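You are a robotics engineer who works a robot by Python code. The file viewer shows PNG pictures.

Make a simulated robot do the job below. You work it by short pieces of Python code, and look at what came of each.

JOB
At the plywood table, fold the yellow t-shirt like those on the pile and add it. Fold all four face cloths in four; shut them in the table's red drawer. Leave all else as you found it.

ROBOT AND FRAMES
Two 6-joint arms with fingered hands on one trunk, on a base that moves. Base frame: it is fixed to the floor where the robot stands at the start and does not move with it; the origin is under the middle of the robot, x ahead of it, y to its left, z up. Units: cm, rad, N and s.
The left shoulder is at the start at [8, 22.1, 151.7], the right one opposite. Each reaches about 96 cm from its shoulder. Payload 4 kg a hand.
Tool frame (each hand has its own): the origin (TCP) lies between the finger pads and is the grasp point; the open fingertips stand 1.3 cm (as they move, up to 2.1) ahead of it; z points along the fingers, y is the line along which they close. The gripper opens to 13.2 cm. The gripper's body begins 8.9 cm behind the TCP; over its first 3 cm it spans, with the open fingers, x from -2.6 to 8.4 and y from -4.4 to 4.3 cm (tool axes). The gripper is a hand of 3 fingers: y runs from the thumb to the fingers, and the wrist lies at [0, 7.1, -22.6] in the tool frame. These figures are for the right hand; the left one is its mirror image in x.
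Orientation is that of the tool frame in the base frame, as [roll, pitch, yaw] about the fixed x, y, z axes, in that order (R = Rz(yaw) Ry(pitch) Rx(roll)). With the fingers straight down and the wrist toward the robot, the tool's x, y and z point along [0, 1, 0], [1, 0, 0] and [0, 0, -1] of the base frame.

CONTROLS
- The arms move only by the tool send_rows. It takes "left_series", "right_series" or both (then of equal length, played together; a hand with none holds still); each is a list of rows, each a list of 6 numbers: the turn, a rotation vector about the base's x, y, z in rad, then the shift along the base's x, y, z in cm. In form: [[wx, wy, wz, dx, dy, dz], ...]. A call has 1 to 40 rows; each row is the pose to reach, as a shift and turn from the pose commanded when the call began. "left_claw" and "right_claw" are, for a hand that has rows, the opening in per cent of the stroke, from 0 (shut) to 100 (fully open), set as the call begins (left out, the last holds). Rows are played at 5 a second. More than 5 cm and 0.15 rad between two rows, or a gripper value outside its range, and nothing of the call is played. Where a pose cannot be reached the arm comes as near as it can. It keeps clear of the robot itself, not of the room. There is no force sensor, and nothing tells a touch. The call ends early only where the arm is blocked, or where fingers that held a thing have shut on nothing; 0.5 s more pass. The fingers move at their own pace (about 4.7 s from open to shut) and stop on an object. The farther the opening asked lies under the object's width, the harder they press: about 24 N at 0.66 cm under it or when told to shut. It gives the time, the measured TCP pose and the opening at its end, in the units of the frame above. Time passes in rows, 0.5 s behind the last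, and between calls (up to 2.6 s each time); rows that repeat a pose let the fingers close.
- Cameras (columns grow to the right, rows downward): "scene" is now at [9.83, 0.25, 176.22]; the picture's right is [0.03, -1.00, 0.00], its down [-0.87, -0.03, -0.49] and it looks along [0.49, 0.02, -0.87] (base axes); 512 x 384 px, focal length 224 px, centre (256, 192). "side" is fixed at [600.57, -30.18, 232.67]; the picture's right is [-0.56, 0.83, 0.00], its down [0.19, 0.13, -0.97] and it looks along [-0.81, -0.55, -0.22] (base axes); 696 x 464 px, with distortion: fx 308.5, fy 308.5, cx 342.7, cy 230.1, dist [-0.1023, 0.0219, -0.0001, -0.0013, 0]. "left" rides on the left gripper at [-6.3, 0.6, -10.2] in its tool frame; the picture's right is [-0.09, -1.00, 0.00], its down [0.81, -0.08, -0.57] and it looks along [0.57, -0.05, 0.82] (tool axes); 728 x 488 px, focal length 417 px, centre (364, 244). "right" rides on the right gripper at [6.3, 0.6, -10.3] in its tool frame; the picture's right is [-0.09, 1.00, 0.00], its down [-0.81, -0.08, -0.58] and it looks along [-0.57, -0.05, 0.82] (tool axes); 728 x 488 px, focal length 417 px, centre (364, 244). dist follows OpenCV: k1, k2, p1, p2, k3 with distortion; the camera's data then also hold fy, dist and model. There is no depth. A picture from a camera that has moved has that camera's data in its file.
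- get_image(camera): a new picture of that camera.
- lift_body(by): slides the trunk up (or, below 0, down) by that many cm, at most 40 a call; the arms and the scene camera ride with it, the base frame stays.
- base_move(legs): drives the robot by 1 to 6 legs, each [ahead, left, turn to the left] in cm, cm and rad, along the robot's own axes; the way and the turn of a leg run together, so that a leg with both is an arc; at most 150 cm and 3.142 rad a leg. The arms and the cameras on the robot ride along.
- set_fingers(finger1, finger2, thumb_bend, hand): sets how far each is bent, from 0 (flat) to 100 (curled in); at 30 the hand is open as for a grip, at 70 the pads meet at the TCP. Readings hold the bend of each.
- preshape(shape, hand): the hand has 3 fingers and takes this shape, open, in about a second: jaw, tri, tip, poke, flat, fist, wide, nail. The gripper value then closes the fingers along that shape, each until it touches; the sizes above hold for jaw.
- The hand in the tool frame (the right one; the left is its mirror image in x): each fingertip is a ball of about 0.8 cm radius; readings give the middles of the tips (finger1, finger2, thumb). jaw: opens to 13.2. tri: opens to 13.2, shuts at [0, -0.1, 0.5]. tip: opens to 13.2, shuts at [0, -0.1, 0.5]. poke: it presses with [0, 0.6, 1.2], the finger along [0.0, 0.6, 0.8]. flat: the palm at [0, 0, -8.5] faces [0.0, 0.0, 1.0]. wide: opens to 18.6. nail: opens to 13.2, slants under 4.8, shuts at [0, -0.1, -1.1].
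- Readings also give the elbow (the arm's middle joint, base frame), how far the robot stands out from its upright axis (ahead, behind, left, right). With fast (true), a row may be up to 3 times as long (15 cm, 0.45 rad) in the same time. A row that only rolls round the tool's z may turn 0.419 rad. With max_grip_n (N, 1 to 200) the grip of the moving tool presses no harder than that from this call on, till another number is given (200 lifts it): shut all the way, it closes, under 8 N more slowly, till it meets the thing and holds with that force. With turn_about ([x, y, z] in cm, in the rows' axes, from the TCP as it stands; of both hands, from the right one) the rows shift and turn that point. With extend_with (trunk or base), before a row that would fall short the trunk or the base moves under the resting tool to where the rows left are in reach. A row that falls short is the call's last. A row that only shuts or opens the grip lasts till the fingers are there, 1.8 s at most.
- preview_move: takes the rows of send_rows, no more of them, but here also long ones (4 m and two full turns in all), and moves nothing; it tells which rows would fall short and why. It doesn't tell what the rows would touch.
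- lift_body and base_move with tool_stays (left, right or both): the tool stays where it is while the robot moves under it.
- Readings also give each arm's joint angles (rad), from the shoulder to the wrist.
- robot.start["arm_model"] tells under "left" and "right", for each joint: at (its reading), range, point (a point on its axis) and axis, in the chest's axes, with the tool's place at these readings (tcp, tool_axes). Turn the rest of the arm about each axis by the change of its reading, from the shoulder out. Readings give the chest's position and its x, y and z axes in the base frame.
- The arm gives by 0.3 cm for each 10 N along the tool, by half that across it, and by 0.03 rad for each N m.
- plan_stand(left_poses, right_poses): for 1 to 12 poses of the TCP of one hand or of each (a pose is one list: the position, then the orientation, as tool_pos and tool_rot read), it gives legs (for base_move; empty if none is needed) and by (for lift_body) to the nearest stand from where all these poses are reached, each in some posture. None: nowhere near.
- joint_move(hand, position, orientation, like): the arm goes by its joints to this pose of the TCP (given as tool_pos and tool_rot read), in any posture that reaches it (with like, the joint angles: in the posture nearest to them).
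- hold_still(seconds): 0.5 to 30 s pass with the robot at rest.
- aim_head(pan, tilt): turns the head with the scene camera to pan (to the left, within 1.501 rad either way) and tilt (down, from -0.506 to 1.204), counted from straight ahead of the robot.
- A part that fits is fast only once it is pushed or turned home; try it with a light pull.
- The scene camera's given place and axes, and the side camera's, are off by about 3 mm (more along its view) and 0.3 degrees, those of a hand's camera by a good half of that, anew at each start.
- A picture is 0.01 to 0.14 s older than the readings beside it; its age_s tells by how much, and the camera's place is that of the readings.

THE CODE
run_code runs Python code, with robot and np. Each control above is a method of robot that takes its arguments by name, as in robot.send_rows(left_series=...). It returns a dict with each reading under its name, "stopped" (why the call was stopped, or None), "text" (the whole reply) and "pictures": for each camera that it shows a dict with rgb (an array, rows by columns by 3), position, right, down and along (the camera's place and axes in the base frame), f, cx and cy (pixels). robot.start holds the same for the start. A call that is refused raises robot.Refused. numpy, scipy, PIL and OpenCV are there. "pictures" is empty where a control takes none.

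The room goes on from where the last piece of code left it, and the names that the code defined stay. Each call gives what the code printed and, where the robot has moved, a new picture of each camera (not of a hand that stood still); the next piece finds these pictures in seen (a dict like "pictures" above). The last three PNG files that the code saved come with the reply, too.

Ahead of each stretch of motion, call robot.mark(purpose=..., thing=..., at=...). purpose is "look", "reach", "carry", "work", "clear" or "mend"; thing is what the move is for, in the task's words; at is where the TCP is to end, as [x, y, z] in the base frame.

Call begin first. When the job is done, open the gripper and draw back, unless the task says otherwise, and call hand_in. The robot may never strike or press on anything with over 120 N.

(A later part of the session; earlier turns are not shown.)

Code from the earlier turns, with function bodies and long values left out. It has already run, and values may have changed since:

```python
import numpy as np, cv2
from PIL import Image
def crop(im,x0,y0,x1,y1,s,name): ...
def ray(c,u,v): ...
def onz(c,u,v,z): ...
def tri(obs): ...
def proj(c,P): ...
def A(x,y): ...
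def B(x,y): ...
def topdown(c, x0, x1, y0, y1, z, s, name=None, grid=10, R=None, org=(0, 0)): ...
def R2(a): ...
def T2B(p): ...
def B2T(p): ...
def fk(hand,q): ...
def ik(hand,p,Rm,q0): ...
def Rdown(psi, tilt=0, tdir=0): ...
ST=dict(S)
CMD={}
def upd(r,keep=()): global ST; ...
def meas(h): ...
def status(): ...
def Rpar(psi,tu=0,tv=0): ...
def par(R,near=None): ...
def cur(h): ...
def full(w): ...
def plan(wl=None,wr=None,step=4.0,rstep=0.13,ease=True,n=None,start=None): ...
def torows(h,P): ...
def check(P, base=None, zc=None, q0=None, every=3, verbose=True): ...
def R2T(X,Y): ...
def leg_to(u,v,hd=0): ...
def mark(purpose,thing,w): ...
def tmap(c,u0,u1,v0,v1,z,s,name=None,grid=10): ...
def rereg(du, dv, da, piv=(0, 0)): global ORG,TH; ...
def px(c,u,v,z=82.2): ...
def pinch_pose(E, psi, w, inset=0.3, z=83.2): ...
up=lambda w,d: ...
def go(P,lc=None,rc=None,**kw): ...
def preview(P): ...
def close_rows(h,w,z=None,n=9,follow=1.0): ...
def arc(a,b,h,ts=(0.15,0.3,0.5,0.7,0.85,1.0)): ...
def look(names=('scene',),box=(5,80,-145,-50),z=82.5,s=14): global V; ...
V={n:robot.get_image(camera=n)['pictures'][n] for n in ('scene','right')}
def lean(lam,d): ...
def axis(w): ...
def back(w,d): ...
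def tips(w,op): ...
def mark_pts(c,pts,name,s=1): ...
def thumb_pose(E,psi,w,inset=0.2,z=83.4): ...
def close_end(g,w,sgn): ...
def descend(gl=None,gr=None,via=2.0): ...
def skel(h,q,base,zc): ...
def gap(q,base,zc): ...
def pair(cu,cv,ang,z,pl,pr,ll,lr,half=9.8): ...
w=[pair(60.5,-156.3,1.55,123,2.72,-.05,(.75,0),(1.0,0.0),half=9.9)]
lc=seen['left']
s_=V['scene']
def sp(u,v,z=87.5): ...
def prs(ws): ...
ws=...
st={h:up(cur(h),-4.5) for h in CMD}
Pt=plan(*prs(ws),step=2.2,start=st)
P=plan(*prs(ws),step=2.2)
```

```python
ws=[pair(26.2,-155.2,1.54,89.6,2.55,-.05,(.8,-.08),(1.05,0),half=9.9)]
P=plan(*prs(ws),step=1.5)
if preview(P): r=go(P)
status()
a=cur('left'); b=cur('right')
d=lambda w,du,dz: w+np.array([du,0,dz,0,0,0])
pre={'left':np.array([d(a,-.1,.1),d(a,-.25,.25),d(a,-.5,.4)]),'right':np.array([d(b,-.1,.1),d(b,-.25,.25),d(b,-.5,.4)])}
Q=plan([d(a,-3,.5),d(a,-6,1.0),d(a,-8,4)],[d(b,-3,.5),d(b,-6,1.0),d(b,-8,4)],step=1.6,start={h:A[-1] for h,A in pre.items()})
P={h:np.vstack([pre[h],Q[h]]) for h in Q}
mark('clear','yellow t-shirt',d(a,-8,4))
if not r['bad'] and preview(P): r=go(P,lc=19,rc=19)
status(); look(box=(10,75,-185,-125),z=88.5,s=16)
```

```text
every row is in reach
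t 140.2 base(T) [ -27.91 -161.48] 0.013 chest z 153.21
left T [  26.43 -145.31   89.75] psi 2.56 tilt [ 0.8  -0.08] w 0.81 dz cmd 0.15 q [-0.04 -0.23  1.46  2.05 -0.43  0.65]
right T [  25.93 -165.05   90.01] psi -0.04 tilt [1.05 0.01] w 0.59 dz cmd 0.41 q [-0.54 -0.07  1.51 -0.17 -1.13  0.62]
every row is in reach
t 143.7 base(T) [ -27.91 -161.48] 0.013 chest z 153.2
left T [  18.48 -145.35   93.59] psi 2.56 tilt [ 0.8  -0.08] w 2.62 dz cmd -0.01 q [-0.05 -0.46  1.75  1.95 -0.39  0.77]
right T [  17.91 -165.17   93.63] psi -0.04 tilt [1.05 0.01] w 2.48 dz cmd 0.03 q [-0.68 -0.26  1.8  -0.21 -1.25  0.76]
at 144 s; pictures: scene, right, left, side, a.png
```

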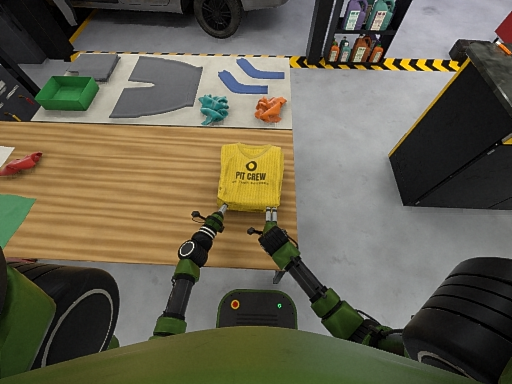

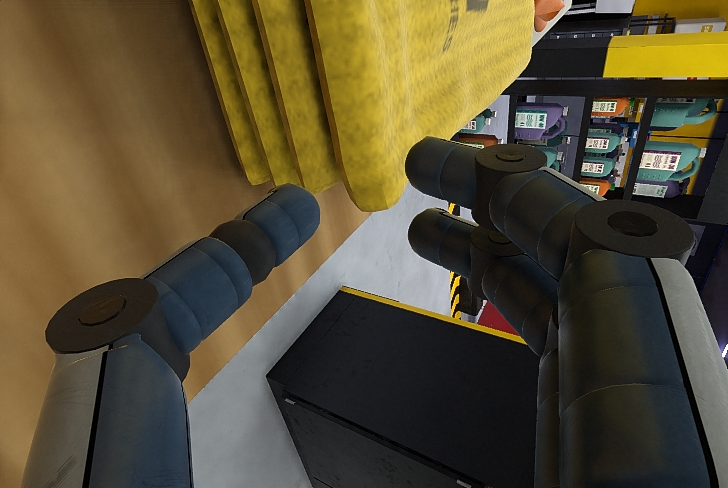

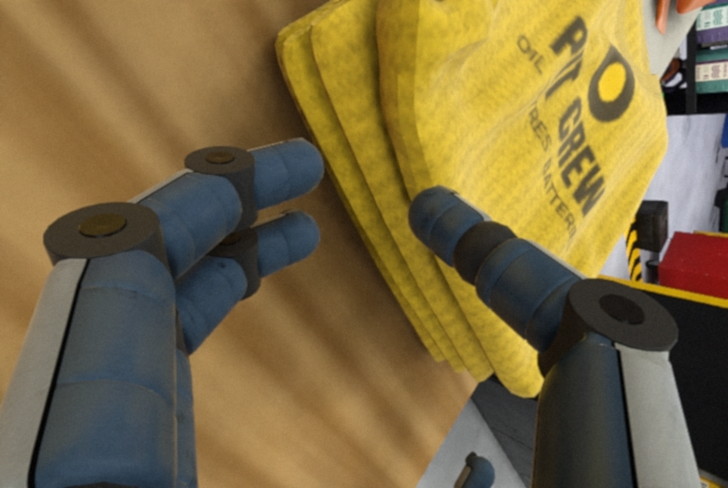

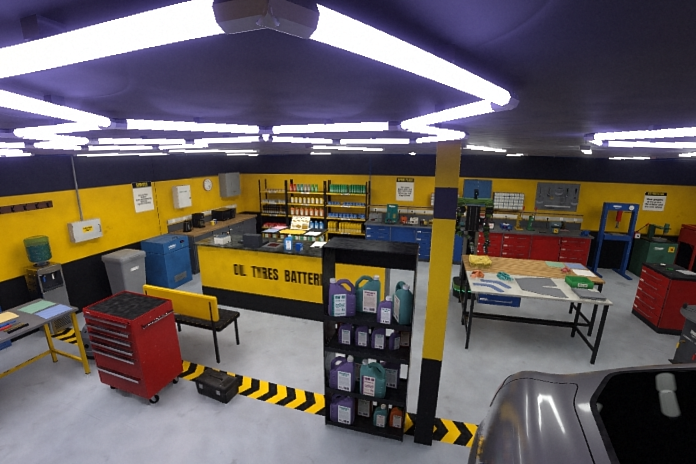

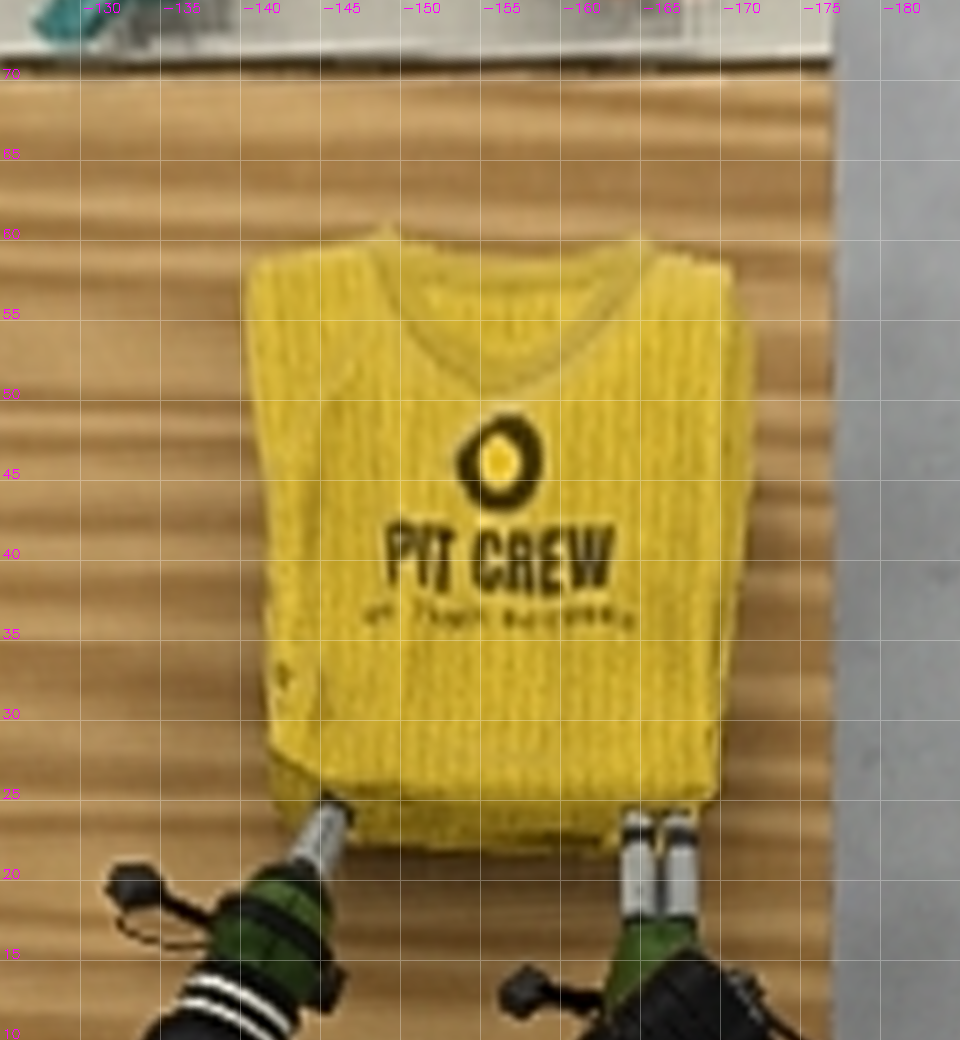

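```python
lc,rc=seen['left'],seen['right']; s_=V['scene']
for n,o in dict(ring=[(lc,610,84),sp(46.2,-156.2,88.5)],oil=[(lc,530,55),sp(36.5,-148.7,88.5)],cornerR=[(lc,533,395),(rc,385,208)],pileR=[(lc,487,378),(rc,318,191)],shoulderR=[(lc,667,145),sp(58.3,-170.5,88.5)]).items():
    p,e=tri(o); print(n,B2T(p),e)
crop(lc['rgb'],260,0,728,420,2.5,'a.png'); crop(rc['rgb'],170,0,600,260,3,'b.png')
```

```text
ring [  44.85 -156.43   90.12] [0.21, 0.21]
oil [  35.52 -149.     89.9 ] [0.14, 0.14]
cornerR [  24.62 -169.12   90.45] [0.12, 0.12]
pileR [  23.97 -168.31   87.18] [0.21, 0.21]
shoulderR [  56.52 -170.48   90.24] [0.28, 0.28]
at 144 s; pictures: a.png, b.png
```

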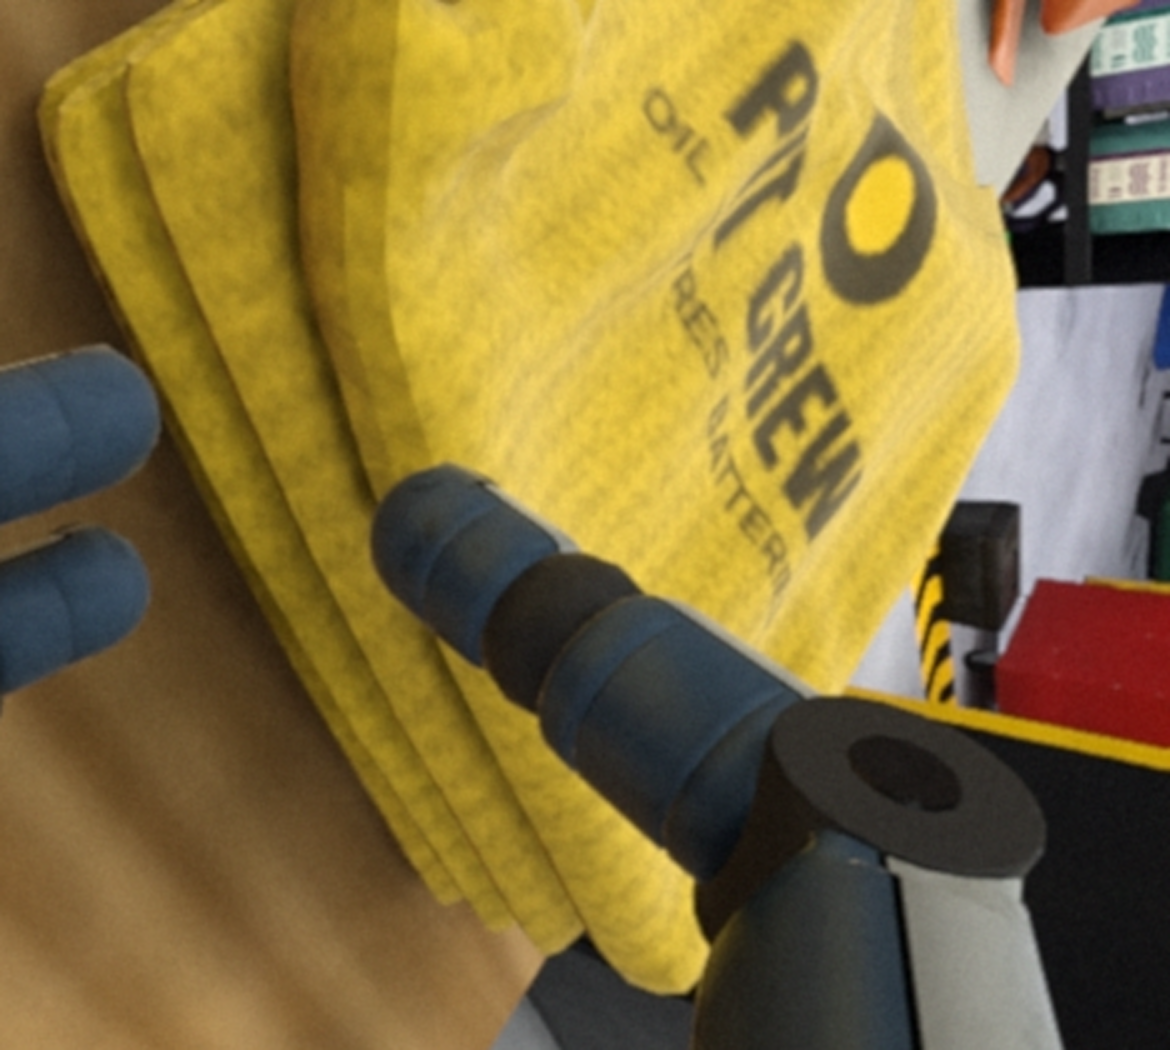

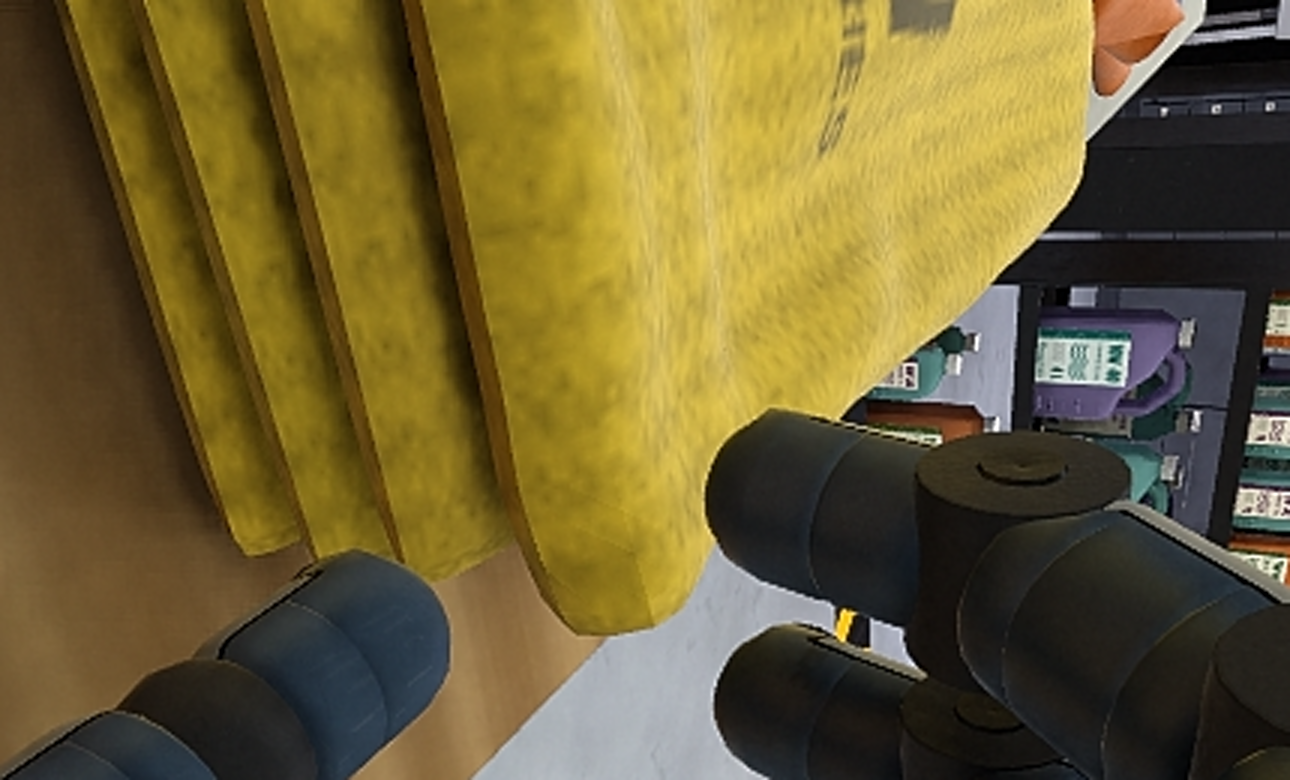

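```python
wl=[[23,-145,97,2.55,.35,0],[27.3,-144.3,95,2.5,0,0],[27.3,-144.3,90.4,2.5,0,0]]
wr=[[17.5,-166,98,-.6,.9,0],[17,-167.5,102,-1.2,.65,0],[16,-168.5,105,-1.55,.45,0]]
P=plan(wl,wr,step=3); check(P,verbose=False); mark('work','yellow t-shirt',wl[-1])
if preview(P): r=go(P)
status()
l1=R2T(38,9.5); r1=R2T(38,-9.5)
wl=[[27,-144.3,97,2.5,0,0],[*l1,108,2.5,0,0]]; wr=[[14,-169,106.5,-1.9,.25,0],[*r1,108,-2.5,0,0]]
P=plan(wl,wr); q=check(P,verbose=False)
st={'left':np.array([6.5,-32,83.4,2.5,0,0]),'right':np.array([6.5,-51,83.4,-2.5,0,0])}
Pf=plan([[9,-32,88,2.55,-.15,0],[16,-32,92,2.6,-.45,0],[23,-32,89,2.65,-.75,0],[25,-32,85.5,2.65,-.85,0]],[[9,-51,88,-2.55,-.15,0],[16,-51,92,-2.6,-.45,0],[23,-51,89,-2.65,-.75,0],[25,-51,85.5,-2.65,-.85,0]],start=st)
check(Pf,q0=q,base=(-31,-41.5,0),zc=137,every=3)
mark('reach','face cloths',[6.5,-32,83.4])
if not r['bad'] and preview(P): r=go(P)
status(); look(box=(10,75,-185,-125),z=90,s=16)
```

```text
left n 15 worst 0.00 margin 0.54 maxdq 0.50 elbow z 116
right n 15 worst 0.00 margin 0.35 maxdq 0.12 elbow z 116
every row is in reach
t 147.2 base(T) [ -27.91 -161.48] 0.013 chest z 153.21
left T [  27.26 -144.33   90.42] psi 2.51 tilt [-0. -0.] w 2.59 dz cmd 0.02 q [-0.03  0.09  1.5   0.45 -1.03  2.4 ]
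right T [  16.04 -168.54  104.99] psi -1.54 tilt [0.45 0.  ] w 2.48 dz cmd -0.01 q [-0.28 -0.26  2.22  0.56 -1.38  1.73]
left n 12 worst 0.00 margin 0.14 maxdq 0.12 elbow z 116
right n 12 worst 0.00 margin 0.11 maxdq 0.13 elbow z 116
l 0 [  6.93 -32.    84.49   2.51  -0.03   0.  ] [-0.33 -0.3   2.19  0.21 -1.25  2.84] e 0.00 m 0.16
l 3 [ 12.75 -32.    90.97   2.58  -0.32   0.  ] [-0.23  0.08  2.03  0.28 -1.73  2.97] e 0.00 m 0.03
l 6 [ 20.85 -32.    90.5    2.64  -0.65   0.  ] [-0.17  0.45  1.44  0.33 -1.84  3.  ] e 0.40 m 0.00
l 9 [ 25.   -32.    85.5    2.65  -0.85   0.  ] [-0.15  0.72  0.77  0.34 -1.65  2.94] e 0.00 m 0.06
left n 10 worst 0.40 margin 0.00 maxdq 0.30 elbow z 99
r 0 [  6.93 -51.    84.49  -2.51  -0.03   0.  ] [-0.33 -0.3   2.19  0.21 -1.25  2.85] e 0.00 m 0.16
r 3 [ 12.75 -51.    90.97  -2.58  -0.32   0.  ] [-0.23  0.08  2.03  0.28 -1.73  2.97] e 0.00 m 0.03
r 6 [ 20.85 -51.    90.5   -2.64  -0.65   0.  ] [-0.17  0.45  1.44  0.33 -1.84  3.  ] e 0.43 m 0.00
r 9 [ 25.   -51.    85.5   -2.65  -0.85   0.  ] [-0.15  0.72  0.77  0.34 -1.65  2.94] e 0.00 m 0.06
right n 10 worst 0.43 margin 0.00 maxdq 0.30 elbow z 99
every row is in reach
t 150.1 base(T) [ -27.91 -161.48] 0.013 chest z 153.19
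left T [   9.95 -151.55  107.96] psi 2.51 tilt [ 0. -0.] w 2.59 dz cmd -0.04 q [-0.33 -0.25  2.37  0.2  -1.45  2.87]
right T [  10.25 -170.5   107.99] psi -2.50 tilt [-0. -0.] w 2.48 dz cmd -0.01 q [-0.34 -0.25  2.37  0.18 -1.45  2.89]
at 150 s; pictures: scene, right, left, side, a.png
```

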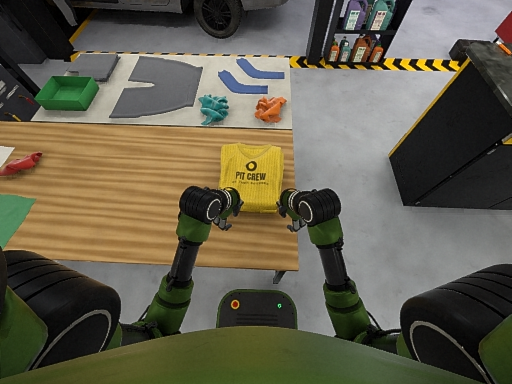

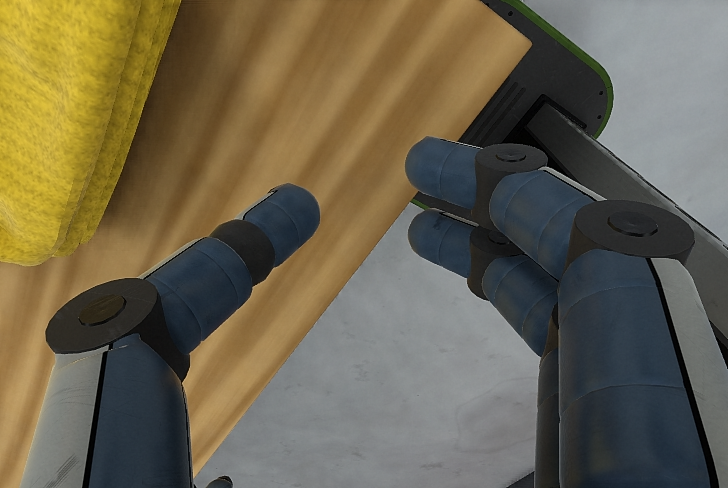

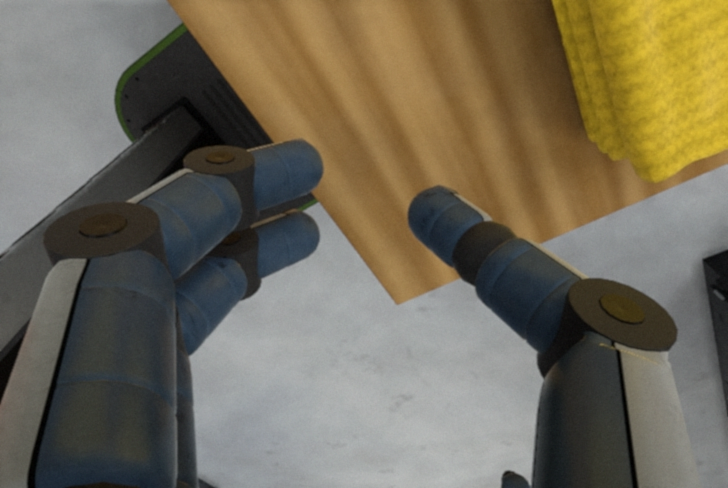

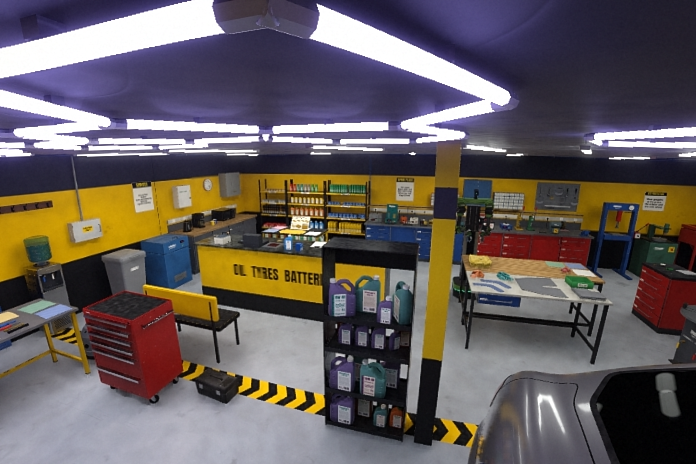

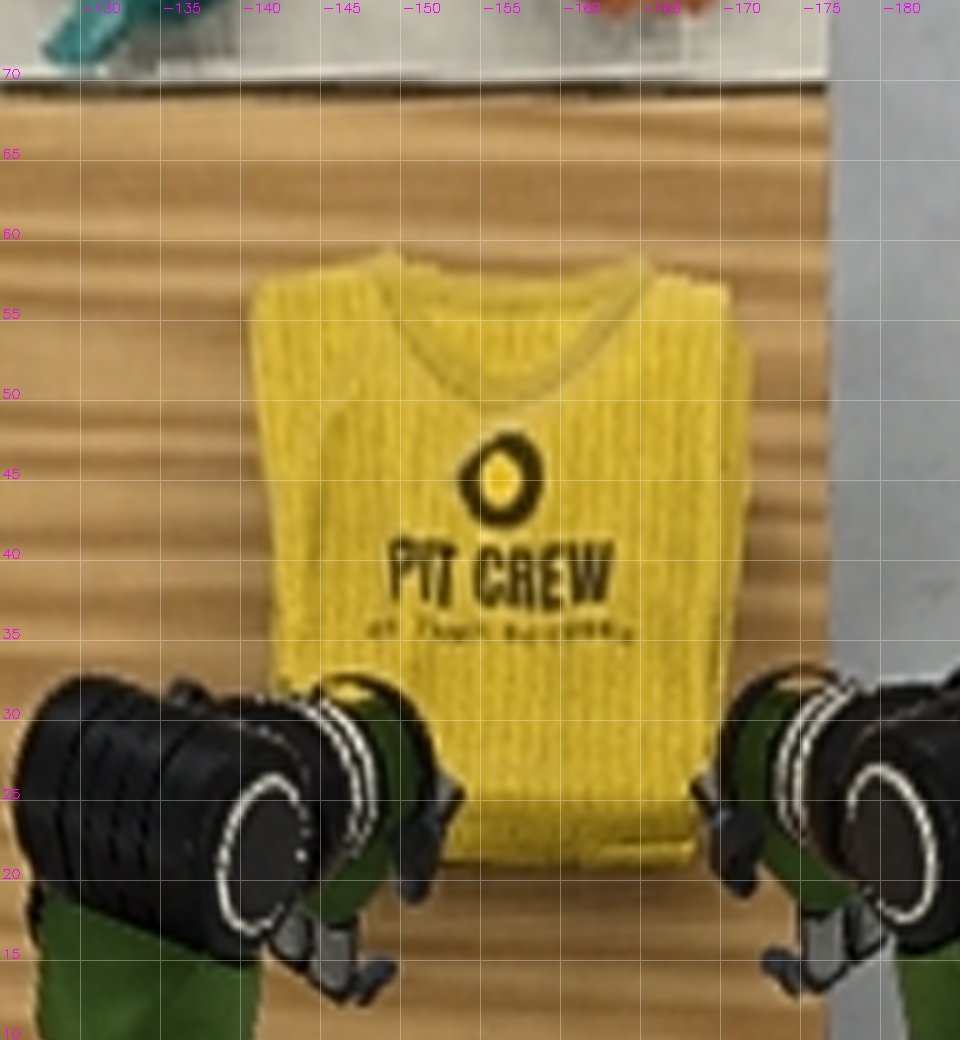

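```python
r=upd(robot.base_move(legs=[leg_to(-31,-41.5)]))
Vg=robot.get_image(camera='scene')['pictures']['scene']
if not r['stopped']: r=upd(robot.lift_body(by=-16))
status(); look(box=(-15,80,-90,10),z=82.2,s=13); tmap(Vg,-15,80,-90,10,82.2,13,'b.png',5);
```

```text
t 158.7 base(T) [-29.94 -43.16] -0.003 chest z 137.17
left T [  7.74 -33.59  92.01] psi 2.50 tilt [ 0. -0.] w 2.59 dz cmd 0.00 q [-0.33 -0.25  2.37  0.2  -1.45  2.87]
right T [  7.81 -52.62  92.02] psi -2.51 tilt [-0. -0.] w 2.48 dz cmd 0.00 q [-0.34 -0.25  2.37  0.19 -1.45  2.89]
at 159 s; pictures: scene, right, left, side, a.png, b.png
```

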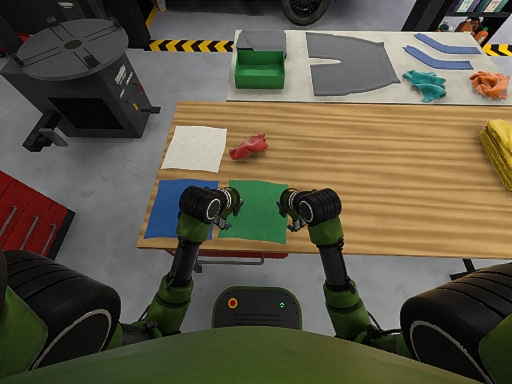

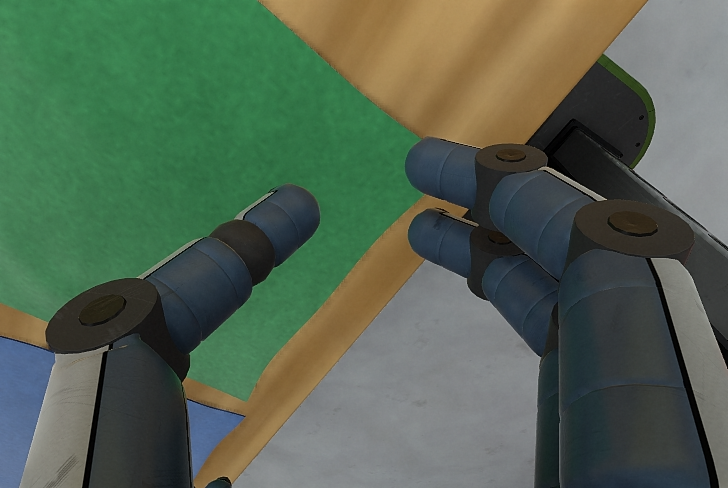

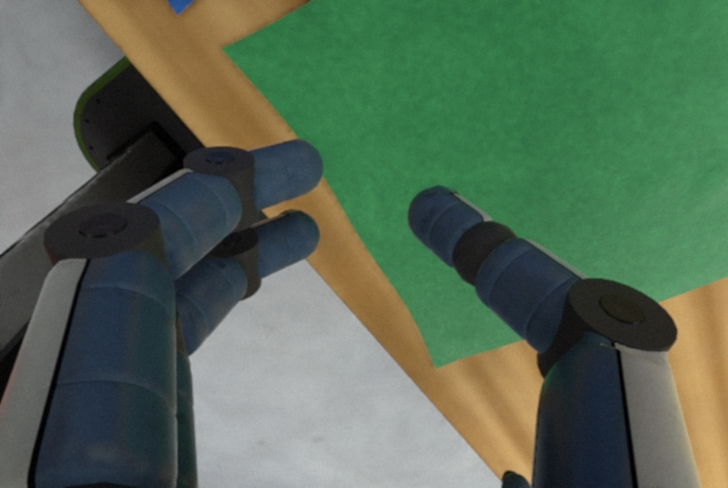

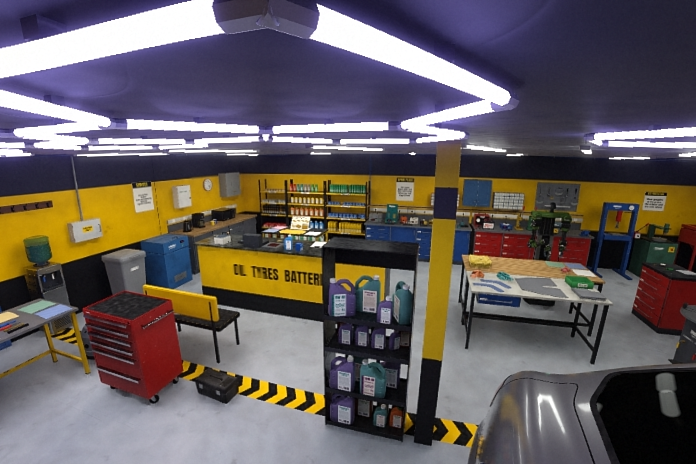

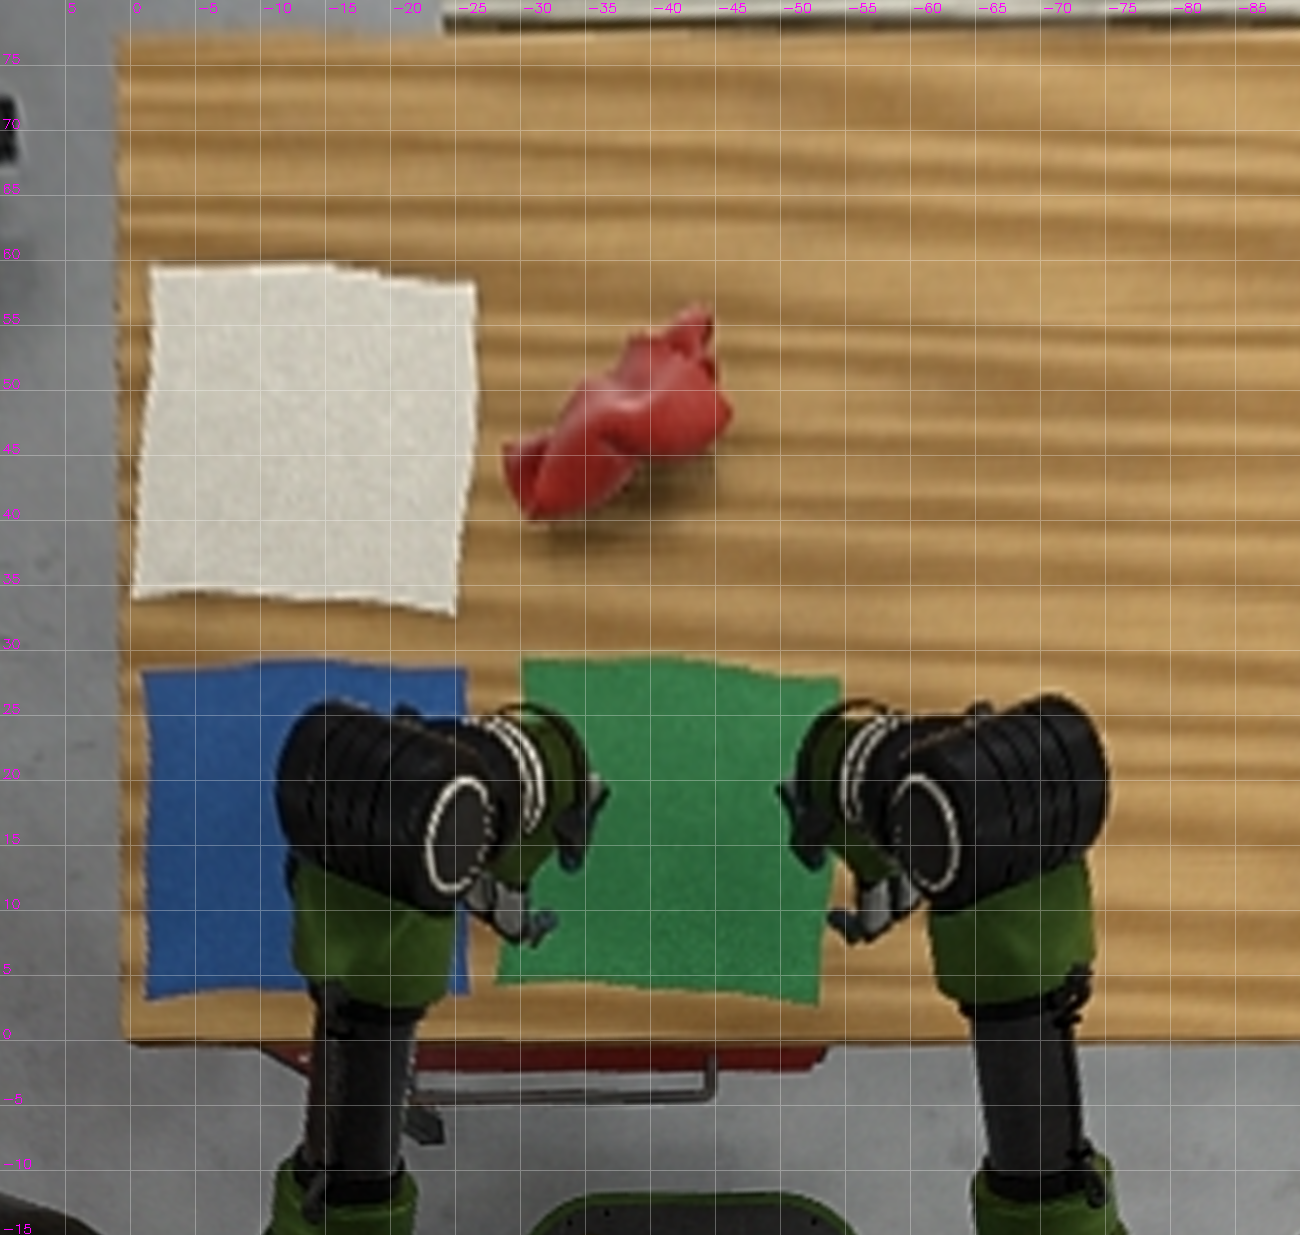

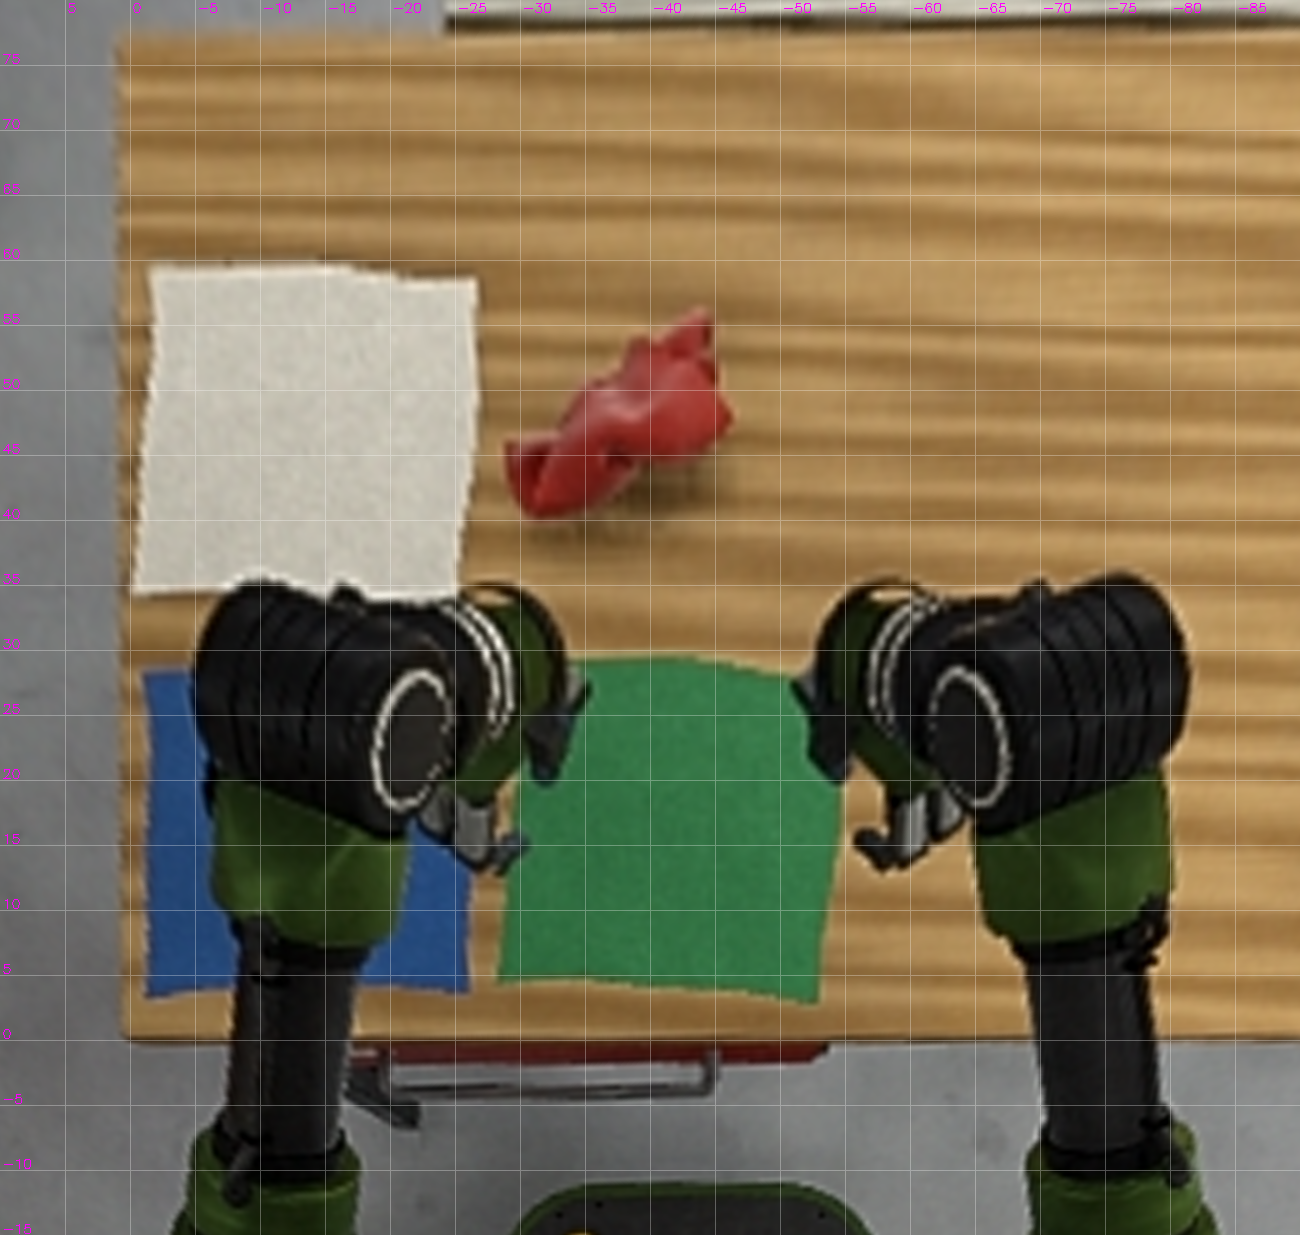

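```python
lc,rc=seen['left'],seen['right']
p,e=tri([(lc,223,48),(rc,248,401)]); print('NL',B2T(p),e)
NL=px(lc,223,48); NR=px(lc,436,367); print(NL,NR,px(rc,420,138),px(rc,418,202))
def corner_pose(C,psi,w,du,dv,z=83.35):
    # the middle between the two fingertips goes to C+(du,dv)
    return pinch_pose((C[0]+du,C[1]+dv),psi,w,inset=0,z=z)
gl=corner_pose(NL,2.5,2.5,0.5,-1.7); gr=corner_pose(NR,-2.5,2.5,0.7,1.5); print(tips(gl,2.5),tips(gr,2.5))
P=descend(gl,gr); q=check(P,verbose=False); preview(P)
a=close_end(gl,2.5,-1); b=close_end(gr,2.5,-1); print(a,b)
def fold1(a,b,ea,eb,h=5.5,ps=2.5,lam=-.85):
    ea=np.r_[ea,ps,lam,0]; eb=np.r_[eb,-ps,lam,0]
    return arc(a,ea,h,(0.2,0.4,0.6,0.8,1)),arc(b,eb,h,(0.2,0.4,0.6,0.8,1))
Pf=plan(*fold1(a,b,[23,-33,86],[21.7,-50.5,86]),start={'left':a,'right':b},step=2.2); check(Pf,q0=q,every=3)
preview({h:np.vstack([P[h],Pf[h]]) for h in P})
```

```text
NL [  3.89 -27.91  81.97] [0.04, 0.04]
[  4.02 -27.91  82.2 ] [  2.43 -52.54  82.2 ] [  4.8  -52.94  82.2 ] [  2.79 -49.92  82.2 ]
[[  3.8  -30.57  82.85]
 [  5.23 -28.65  82.85]
 [  7.88 -32.12  82.93]] [[  3.85 -52.    82.85]
 [  2.41 -50.08  82.85]
 [  6.5  -48.53  82.93]]
left n 6 worst 0.00 margin 0.15 maxdq 0.09 elbow z 100
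right n 6 worst 0.00 margin 0.01 maxdq 0.10 elbow z 100
every row is in reach
[  7.08 -31.52  83.35   2.5    0.     0.  ] [  5.69 -49.12  83.35  -2.5    0.     0.  ]
l 0 [  7.31 -31.54  84.01   2.5   -0.01   0.  ] [-0.25 -0.35  2.21  0.26 -1.22  2.75] e 0.00 m 0.25
l 3 [ 10.64 -31.85  88.4    2.5   -0.19   0.  ] [-0.2  -0.11  2.15  0.31 -1.57  2.82] e 0.00 m 0.18
l 6 [ 16.54 -32.4   90.25   2.5   -0.51   0.  ] [-0.15  0.23  1.78  0.39 -1.84  2.9 ] e 0.00 m 0.10
l 9 [ 22.06 -32.91  87.87   2.5   -0.8    0.  ] [-0.13  0.53  1.18  0.44 -1.83  2.89] e 0.00 m 0.12
l 11 [ 23.   -33.    86.     2.5   -0.85   0.  ] [-0.13  0.6   0.99  0.43 -1.77  2.85] e 0.00 m 0.15
left n 12 worst 0.00 margin 0.09 maxdq 0.21 elbow z 100
r 0 [  5.93 -49.14  84.01  -2.5   -0.01   0.  ] [-0.49 -0.33  2.19  0.11 -1.18  2.99] e 0.00 m 0.02
r 3 [  9.28 -49.43  88.4   -2.5   -0.19   0.  ] [-0.37 -0.1   2.14  0.23 -1.53  2.96] e 0.00 m 0.04
r 6 [ 15.2  -49.94  90.25  -2.5   -0.51   0.  ] [-0.26  0.22  1.79  0.37 -1.81  2.98] e 0.00 m 0.02
r 9 [ 20.75 -50.42  87.87  -2.5   -0.8    0.  ] [-0.19  0.51  1.21  0.44 -1.82  2.94] e 0.00 m 0.06
r 11 [ 21.7  -50.5   86.    -2.5   -0.85   0.  ] [-0.19  0.57  1.03  0.44 -1.76  2.91] e 0.00 m 0.09
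right n 12 worst 0.00 margin 0.02 maxdq 0.20 elbow z 99
every row is in reach
at 159 s; pictures: scene, side
```

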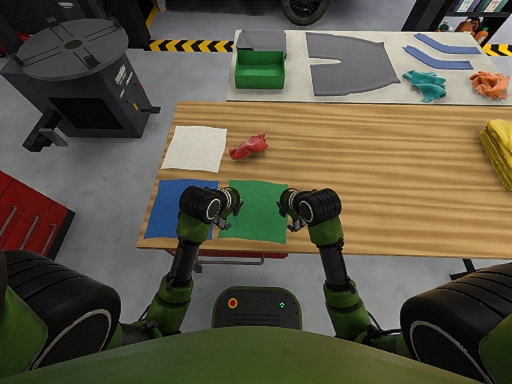

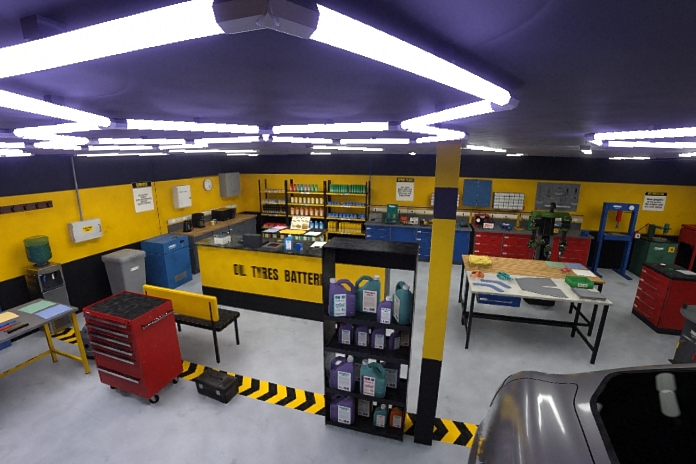

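```python
gr=corner_pose(NR,-2.45,2.5,0.7,1.4)
mark('reach','green face cloth',gl)
r=go(descend(gl,gr),lc=19,rc=19); status()
if not r['bad']:
    r=go({'left':close_rows('left',2.5,n=7,follow=1),'right':close_rows('right',2.5,n=7,follow=1)},lc=0,rc=0); status()
```

```text
t 160.3 base(T) [-29.94 -43.16] -0.003 chest z 137.21
left T [  6.14 -30.89  83.49] psi 2.50 tilt [ 0. -0.] w 2.62 dz cmd 0.14 q [-0.24 -0.39  2.22  0.28 -1.18  2.72]
right T [  4.69 -49.78  83.52] psi -2.45 tilt [0. 0.] w 2.48 dz cmd 0.17 q [-0.47 -0.37  2.2   0.16 -1.15  2.9 ]
t 162.2 base(T) [-29.94 -43.16] -0.003 chest z 137.18
left T [  7.01 -31.6   83.51] psi 2.50 tilt [ 0. -0.] w 0.0 dz cmd 0.16 q [-0.26 -0.36  2.2   0.27 -1.18  2.73]
right T [  5.53 -49.01  83.55] psi -2.45 tilt [0.   0.01] w 0.0 dz cmd 0.20 q [-0.48 -0.34  2.18  0.15 -1.15  2.92]
at 162 s; pictures: scene, right, left, side
```

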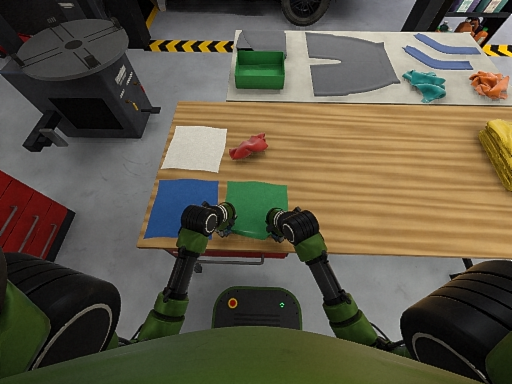

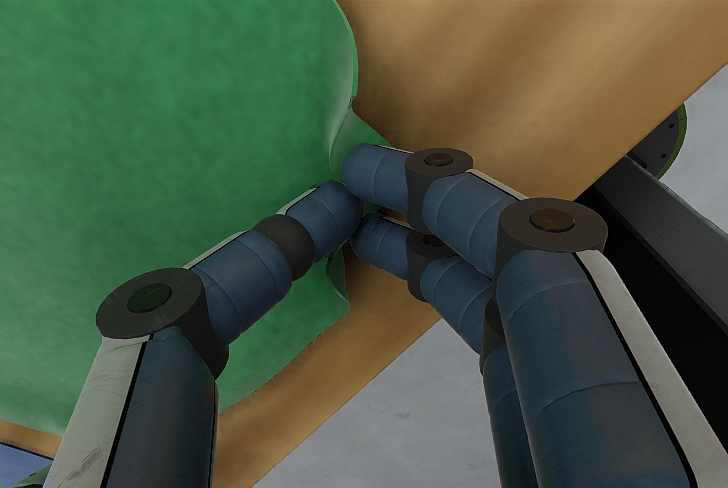

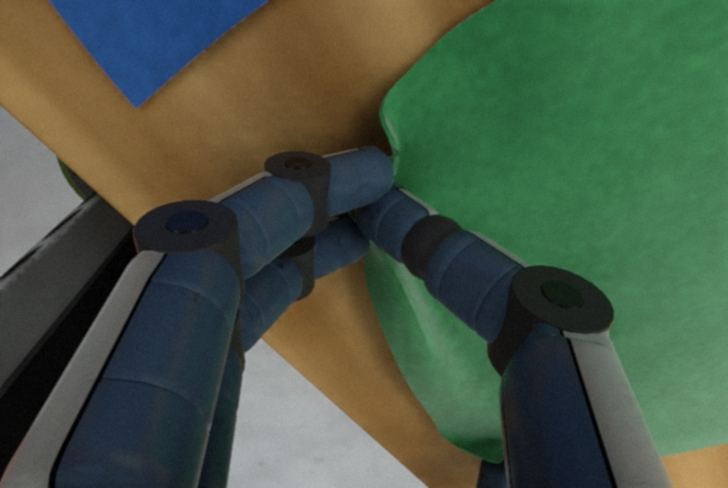

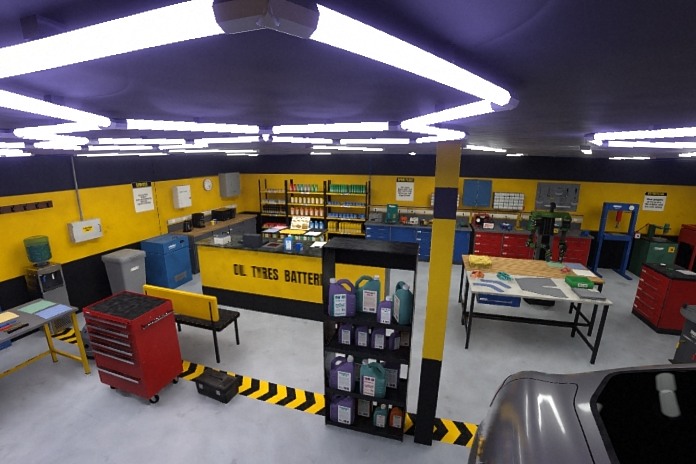

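```python
crop(seen['right']['rgb'],260,70,460,330,4,'a.png'); crop(seen['left']['rgb'],280,80,480,340,4,'b.png'); print(ST['left_fingertips'],ST['right_fingertips'])
look(box=(-5,40,-65,-20),z=82.2,s=20); Image.open('a.png').save('c.png'); crop(seen['right']['rgb'],260,70,460,330,4,'a.png')
```

```text
[[-1.2, 0.16, 0.39], [1.21, 0.45, 0.62], [0.07, -0.71, 0.4]] [[1.16, 0.41, 0.56], [-1.19, 0.34, 0.66], [0.02, -0.89, 0.56]]
at 163 s; pictures: b.png, c.png, a.png
```

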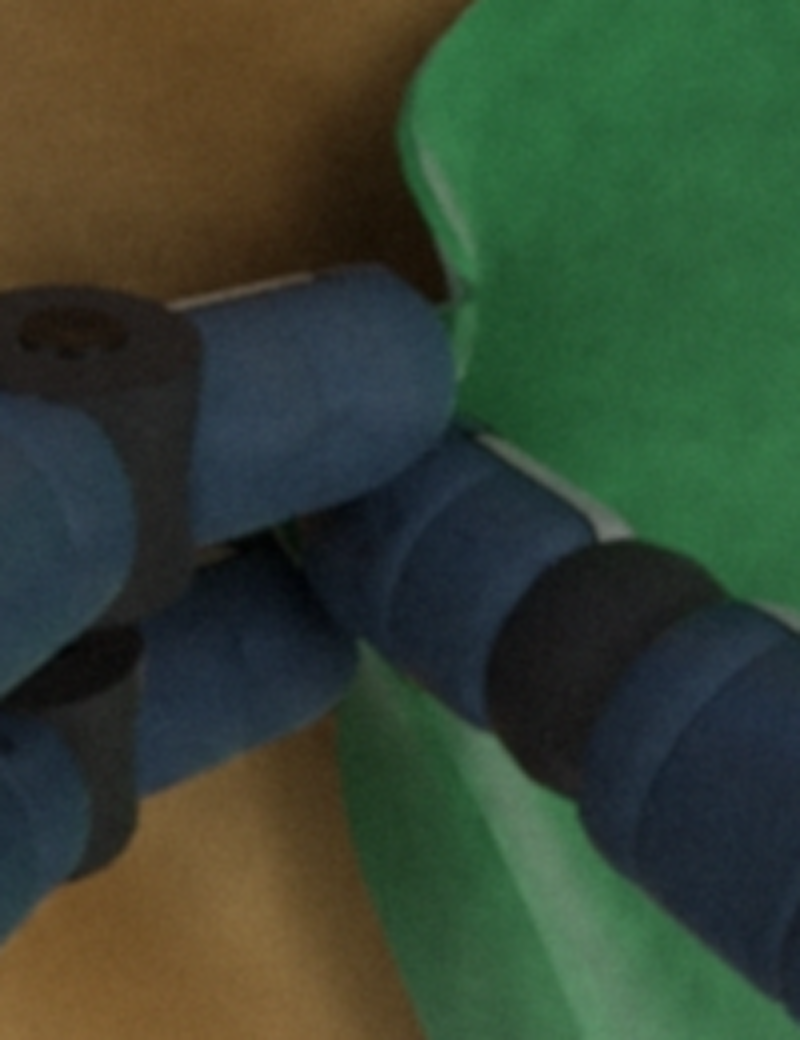

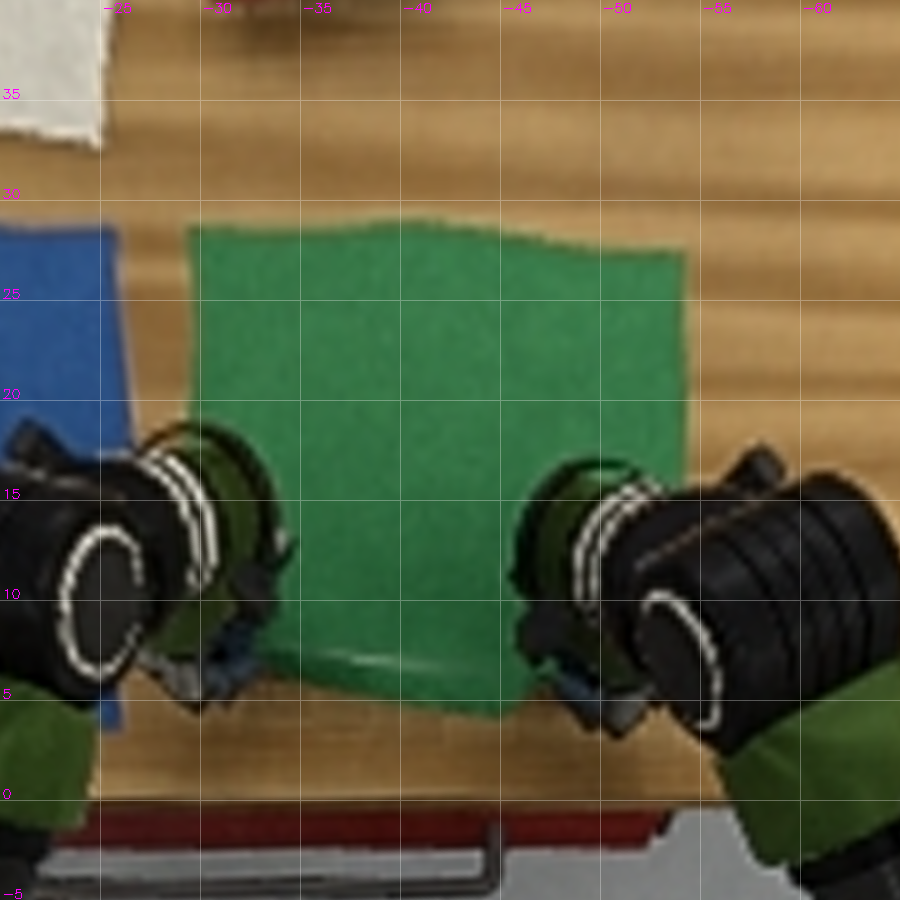

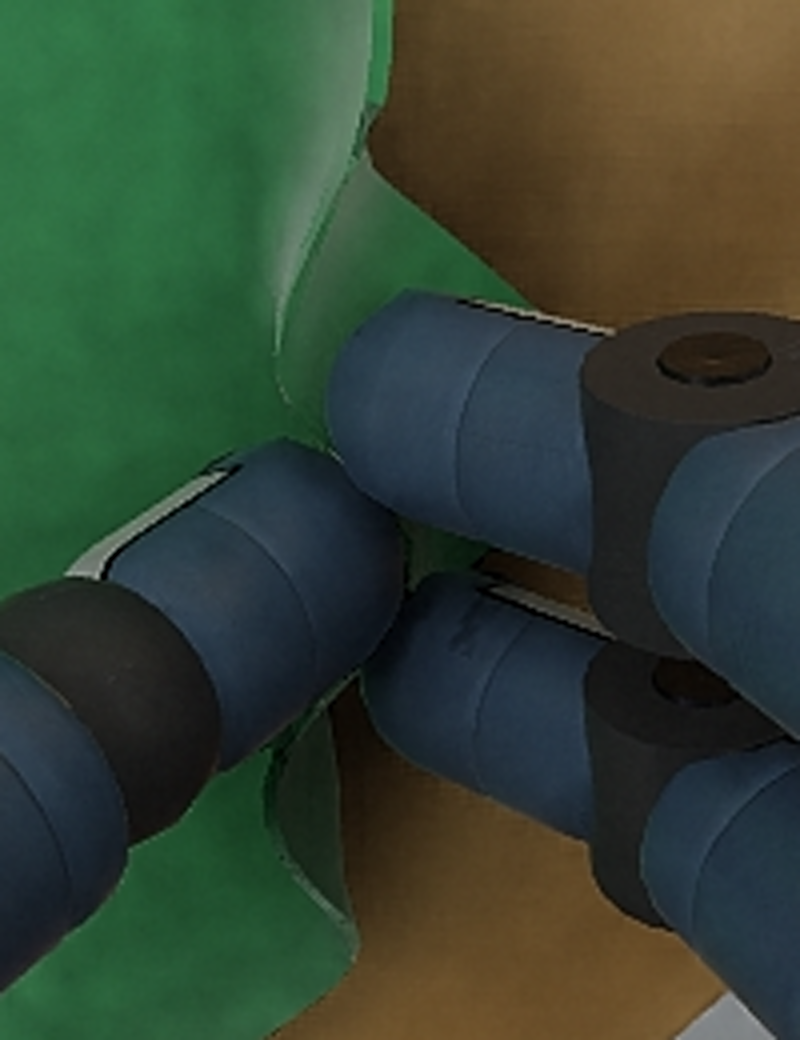

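```python
mark('mend','green face cloth',gl)
r=go({'left':close_rows('left',2.9,n=7,follow=-1),'right':close_rows('right',2.9,n=7,follow=-1)},lc=21,rc=21); status()
a=cur('left'); b=cur('right')
def inward(w,d):
    w=w.copy(); w[:2]-=d*np.array([np.cos(w[3]),np.sin(w[3])]); return w
r=go({'left':np.array([up(a,.8),up(inward(a,.5),2),up(inward(a,1.2),2.5)]),'right':np.array([up(b,.8),up(inward(b,.5),2),up(inward(b,1.2),2.5)])}); status()
look(box=(-5,40,-65,-20),z=82.2,s=20)
```

```text
t 164.7 base(T) [-29.94 -43.16] -0.003 chest z 137.19
left T [  5.94 -30.77  83.33] psi 2.50 tilt [ 0. -0.] w 1.32 dz cmd -0.02 q [-0.24 -0.4   2.22  0.28 -1.18  2.71]
right T [  4.53 -49.87  83.45] psi -2.45 tilt [0. 0.] w 2.73 dz cmd 0.10 q [-0.47 -0.38  2.2   0.16 -1.15  2.9 ]
t 165.9 base(T) [-29.94 -43.16] -0.003 chest z 137.18
left T [  6.98 -31.46  85.8 ] psi 2.50 tilt [-0.  0.] w 2.62 dz cmd -0.05 q [-0.26 -0.35  2.26  0.26 -1.26  2.75]
right T [  5.47 -49.12  85.79] psi -2.45 tilt [-0.  0.] w 2.78 dz cmd -0.06 q [-0.48 -0.33  2.24  0.15 -1.23  2.93]
at 166 s; pictures: scene, right, left, side, a.png
```

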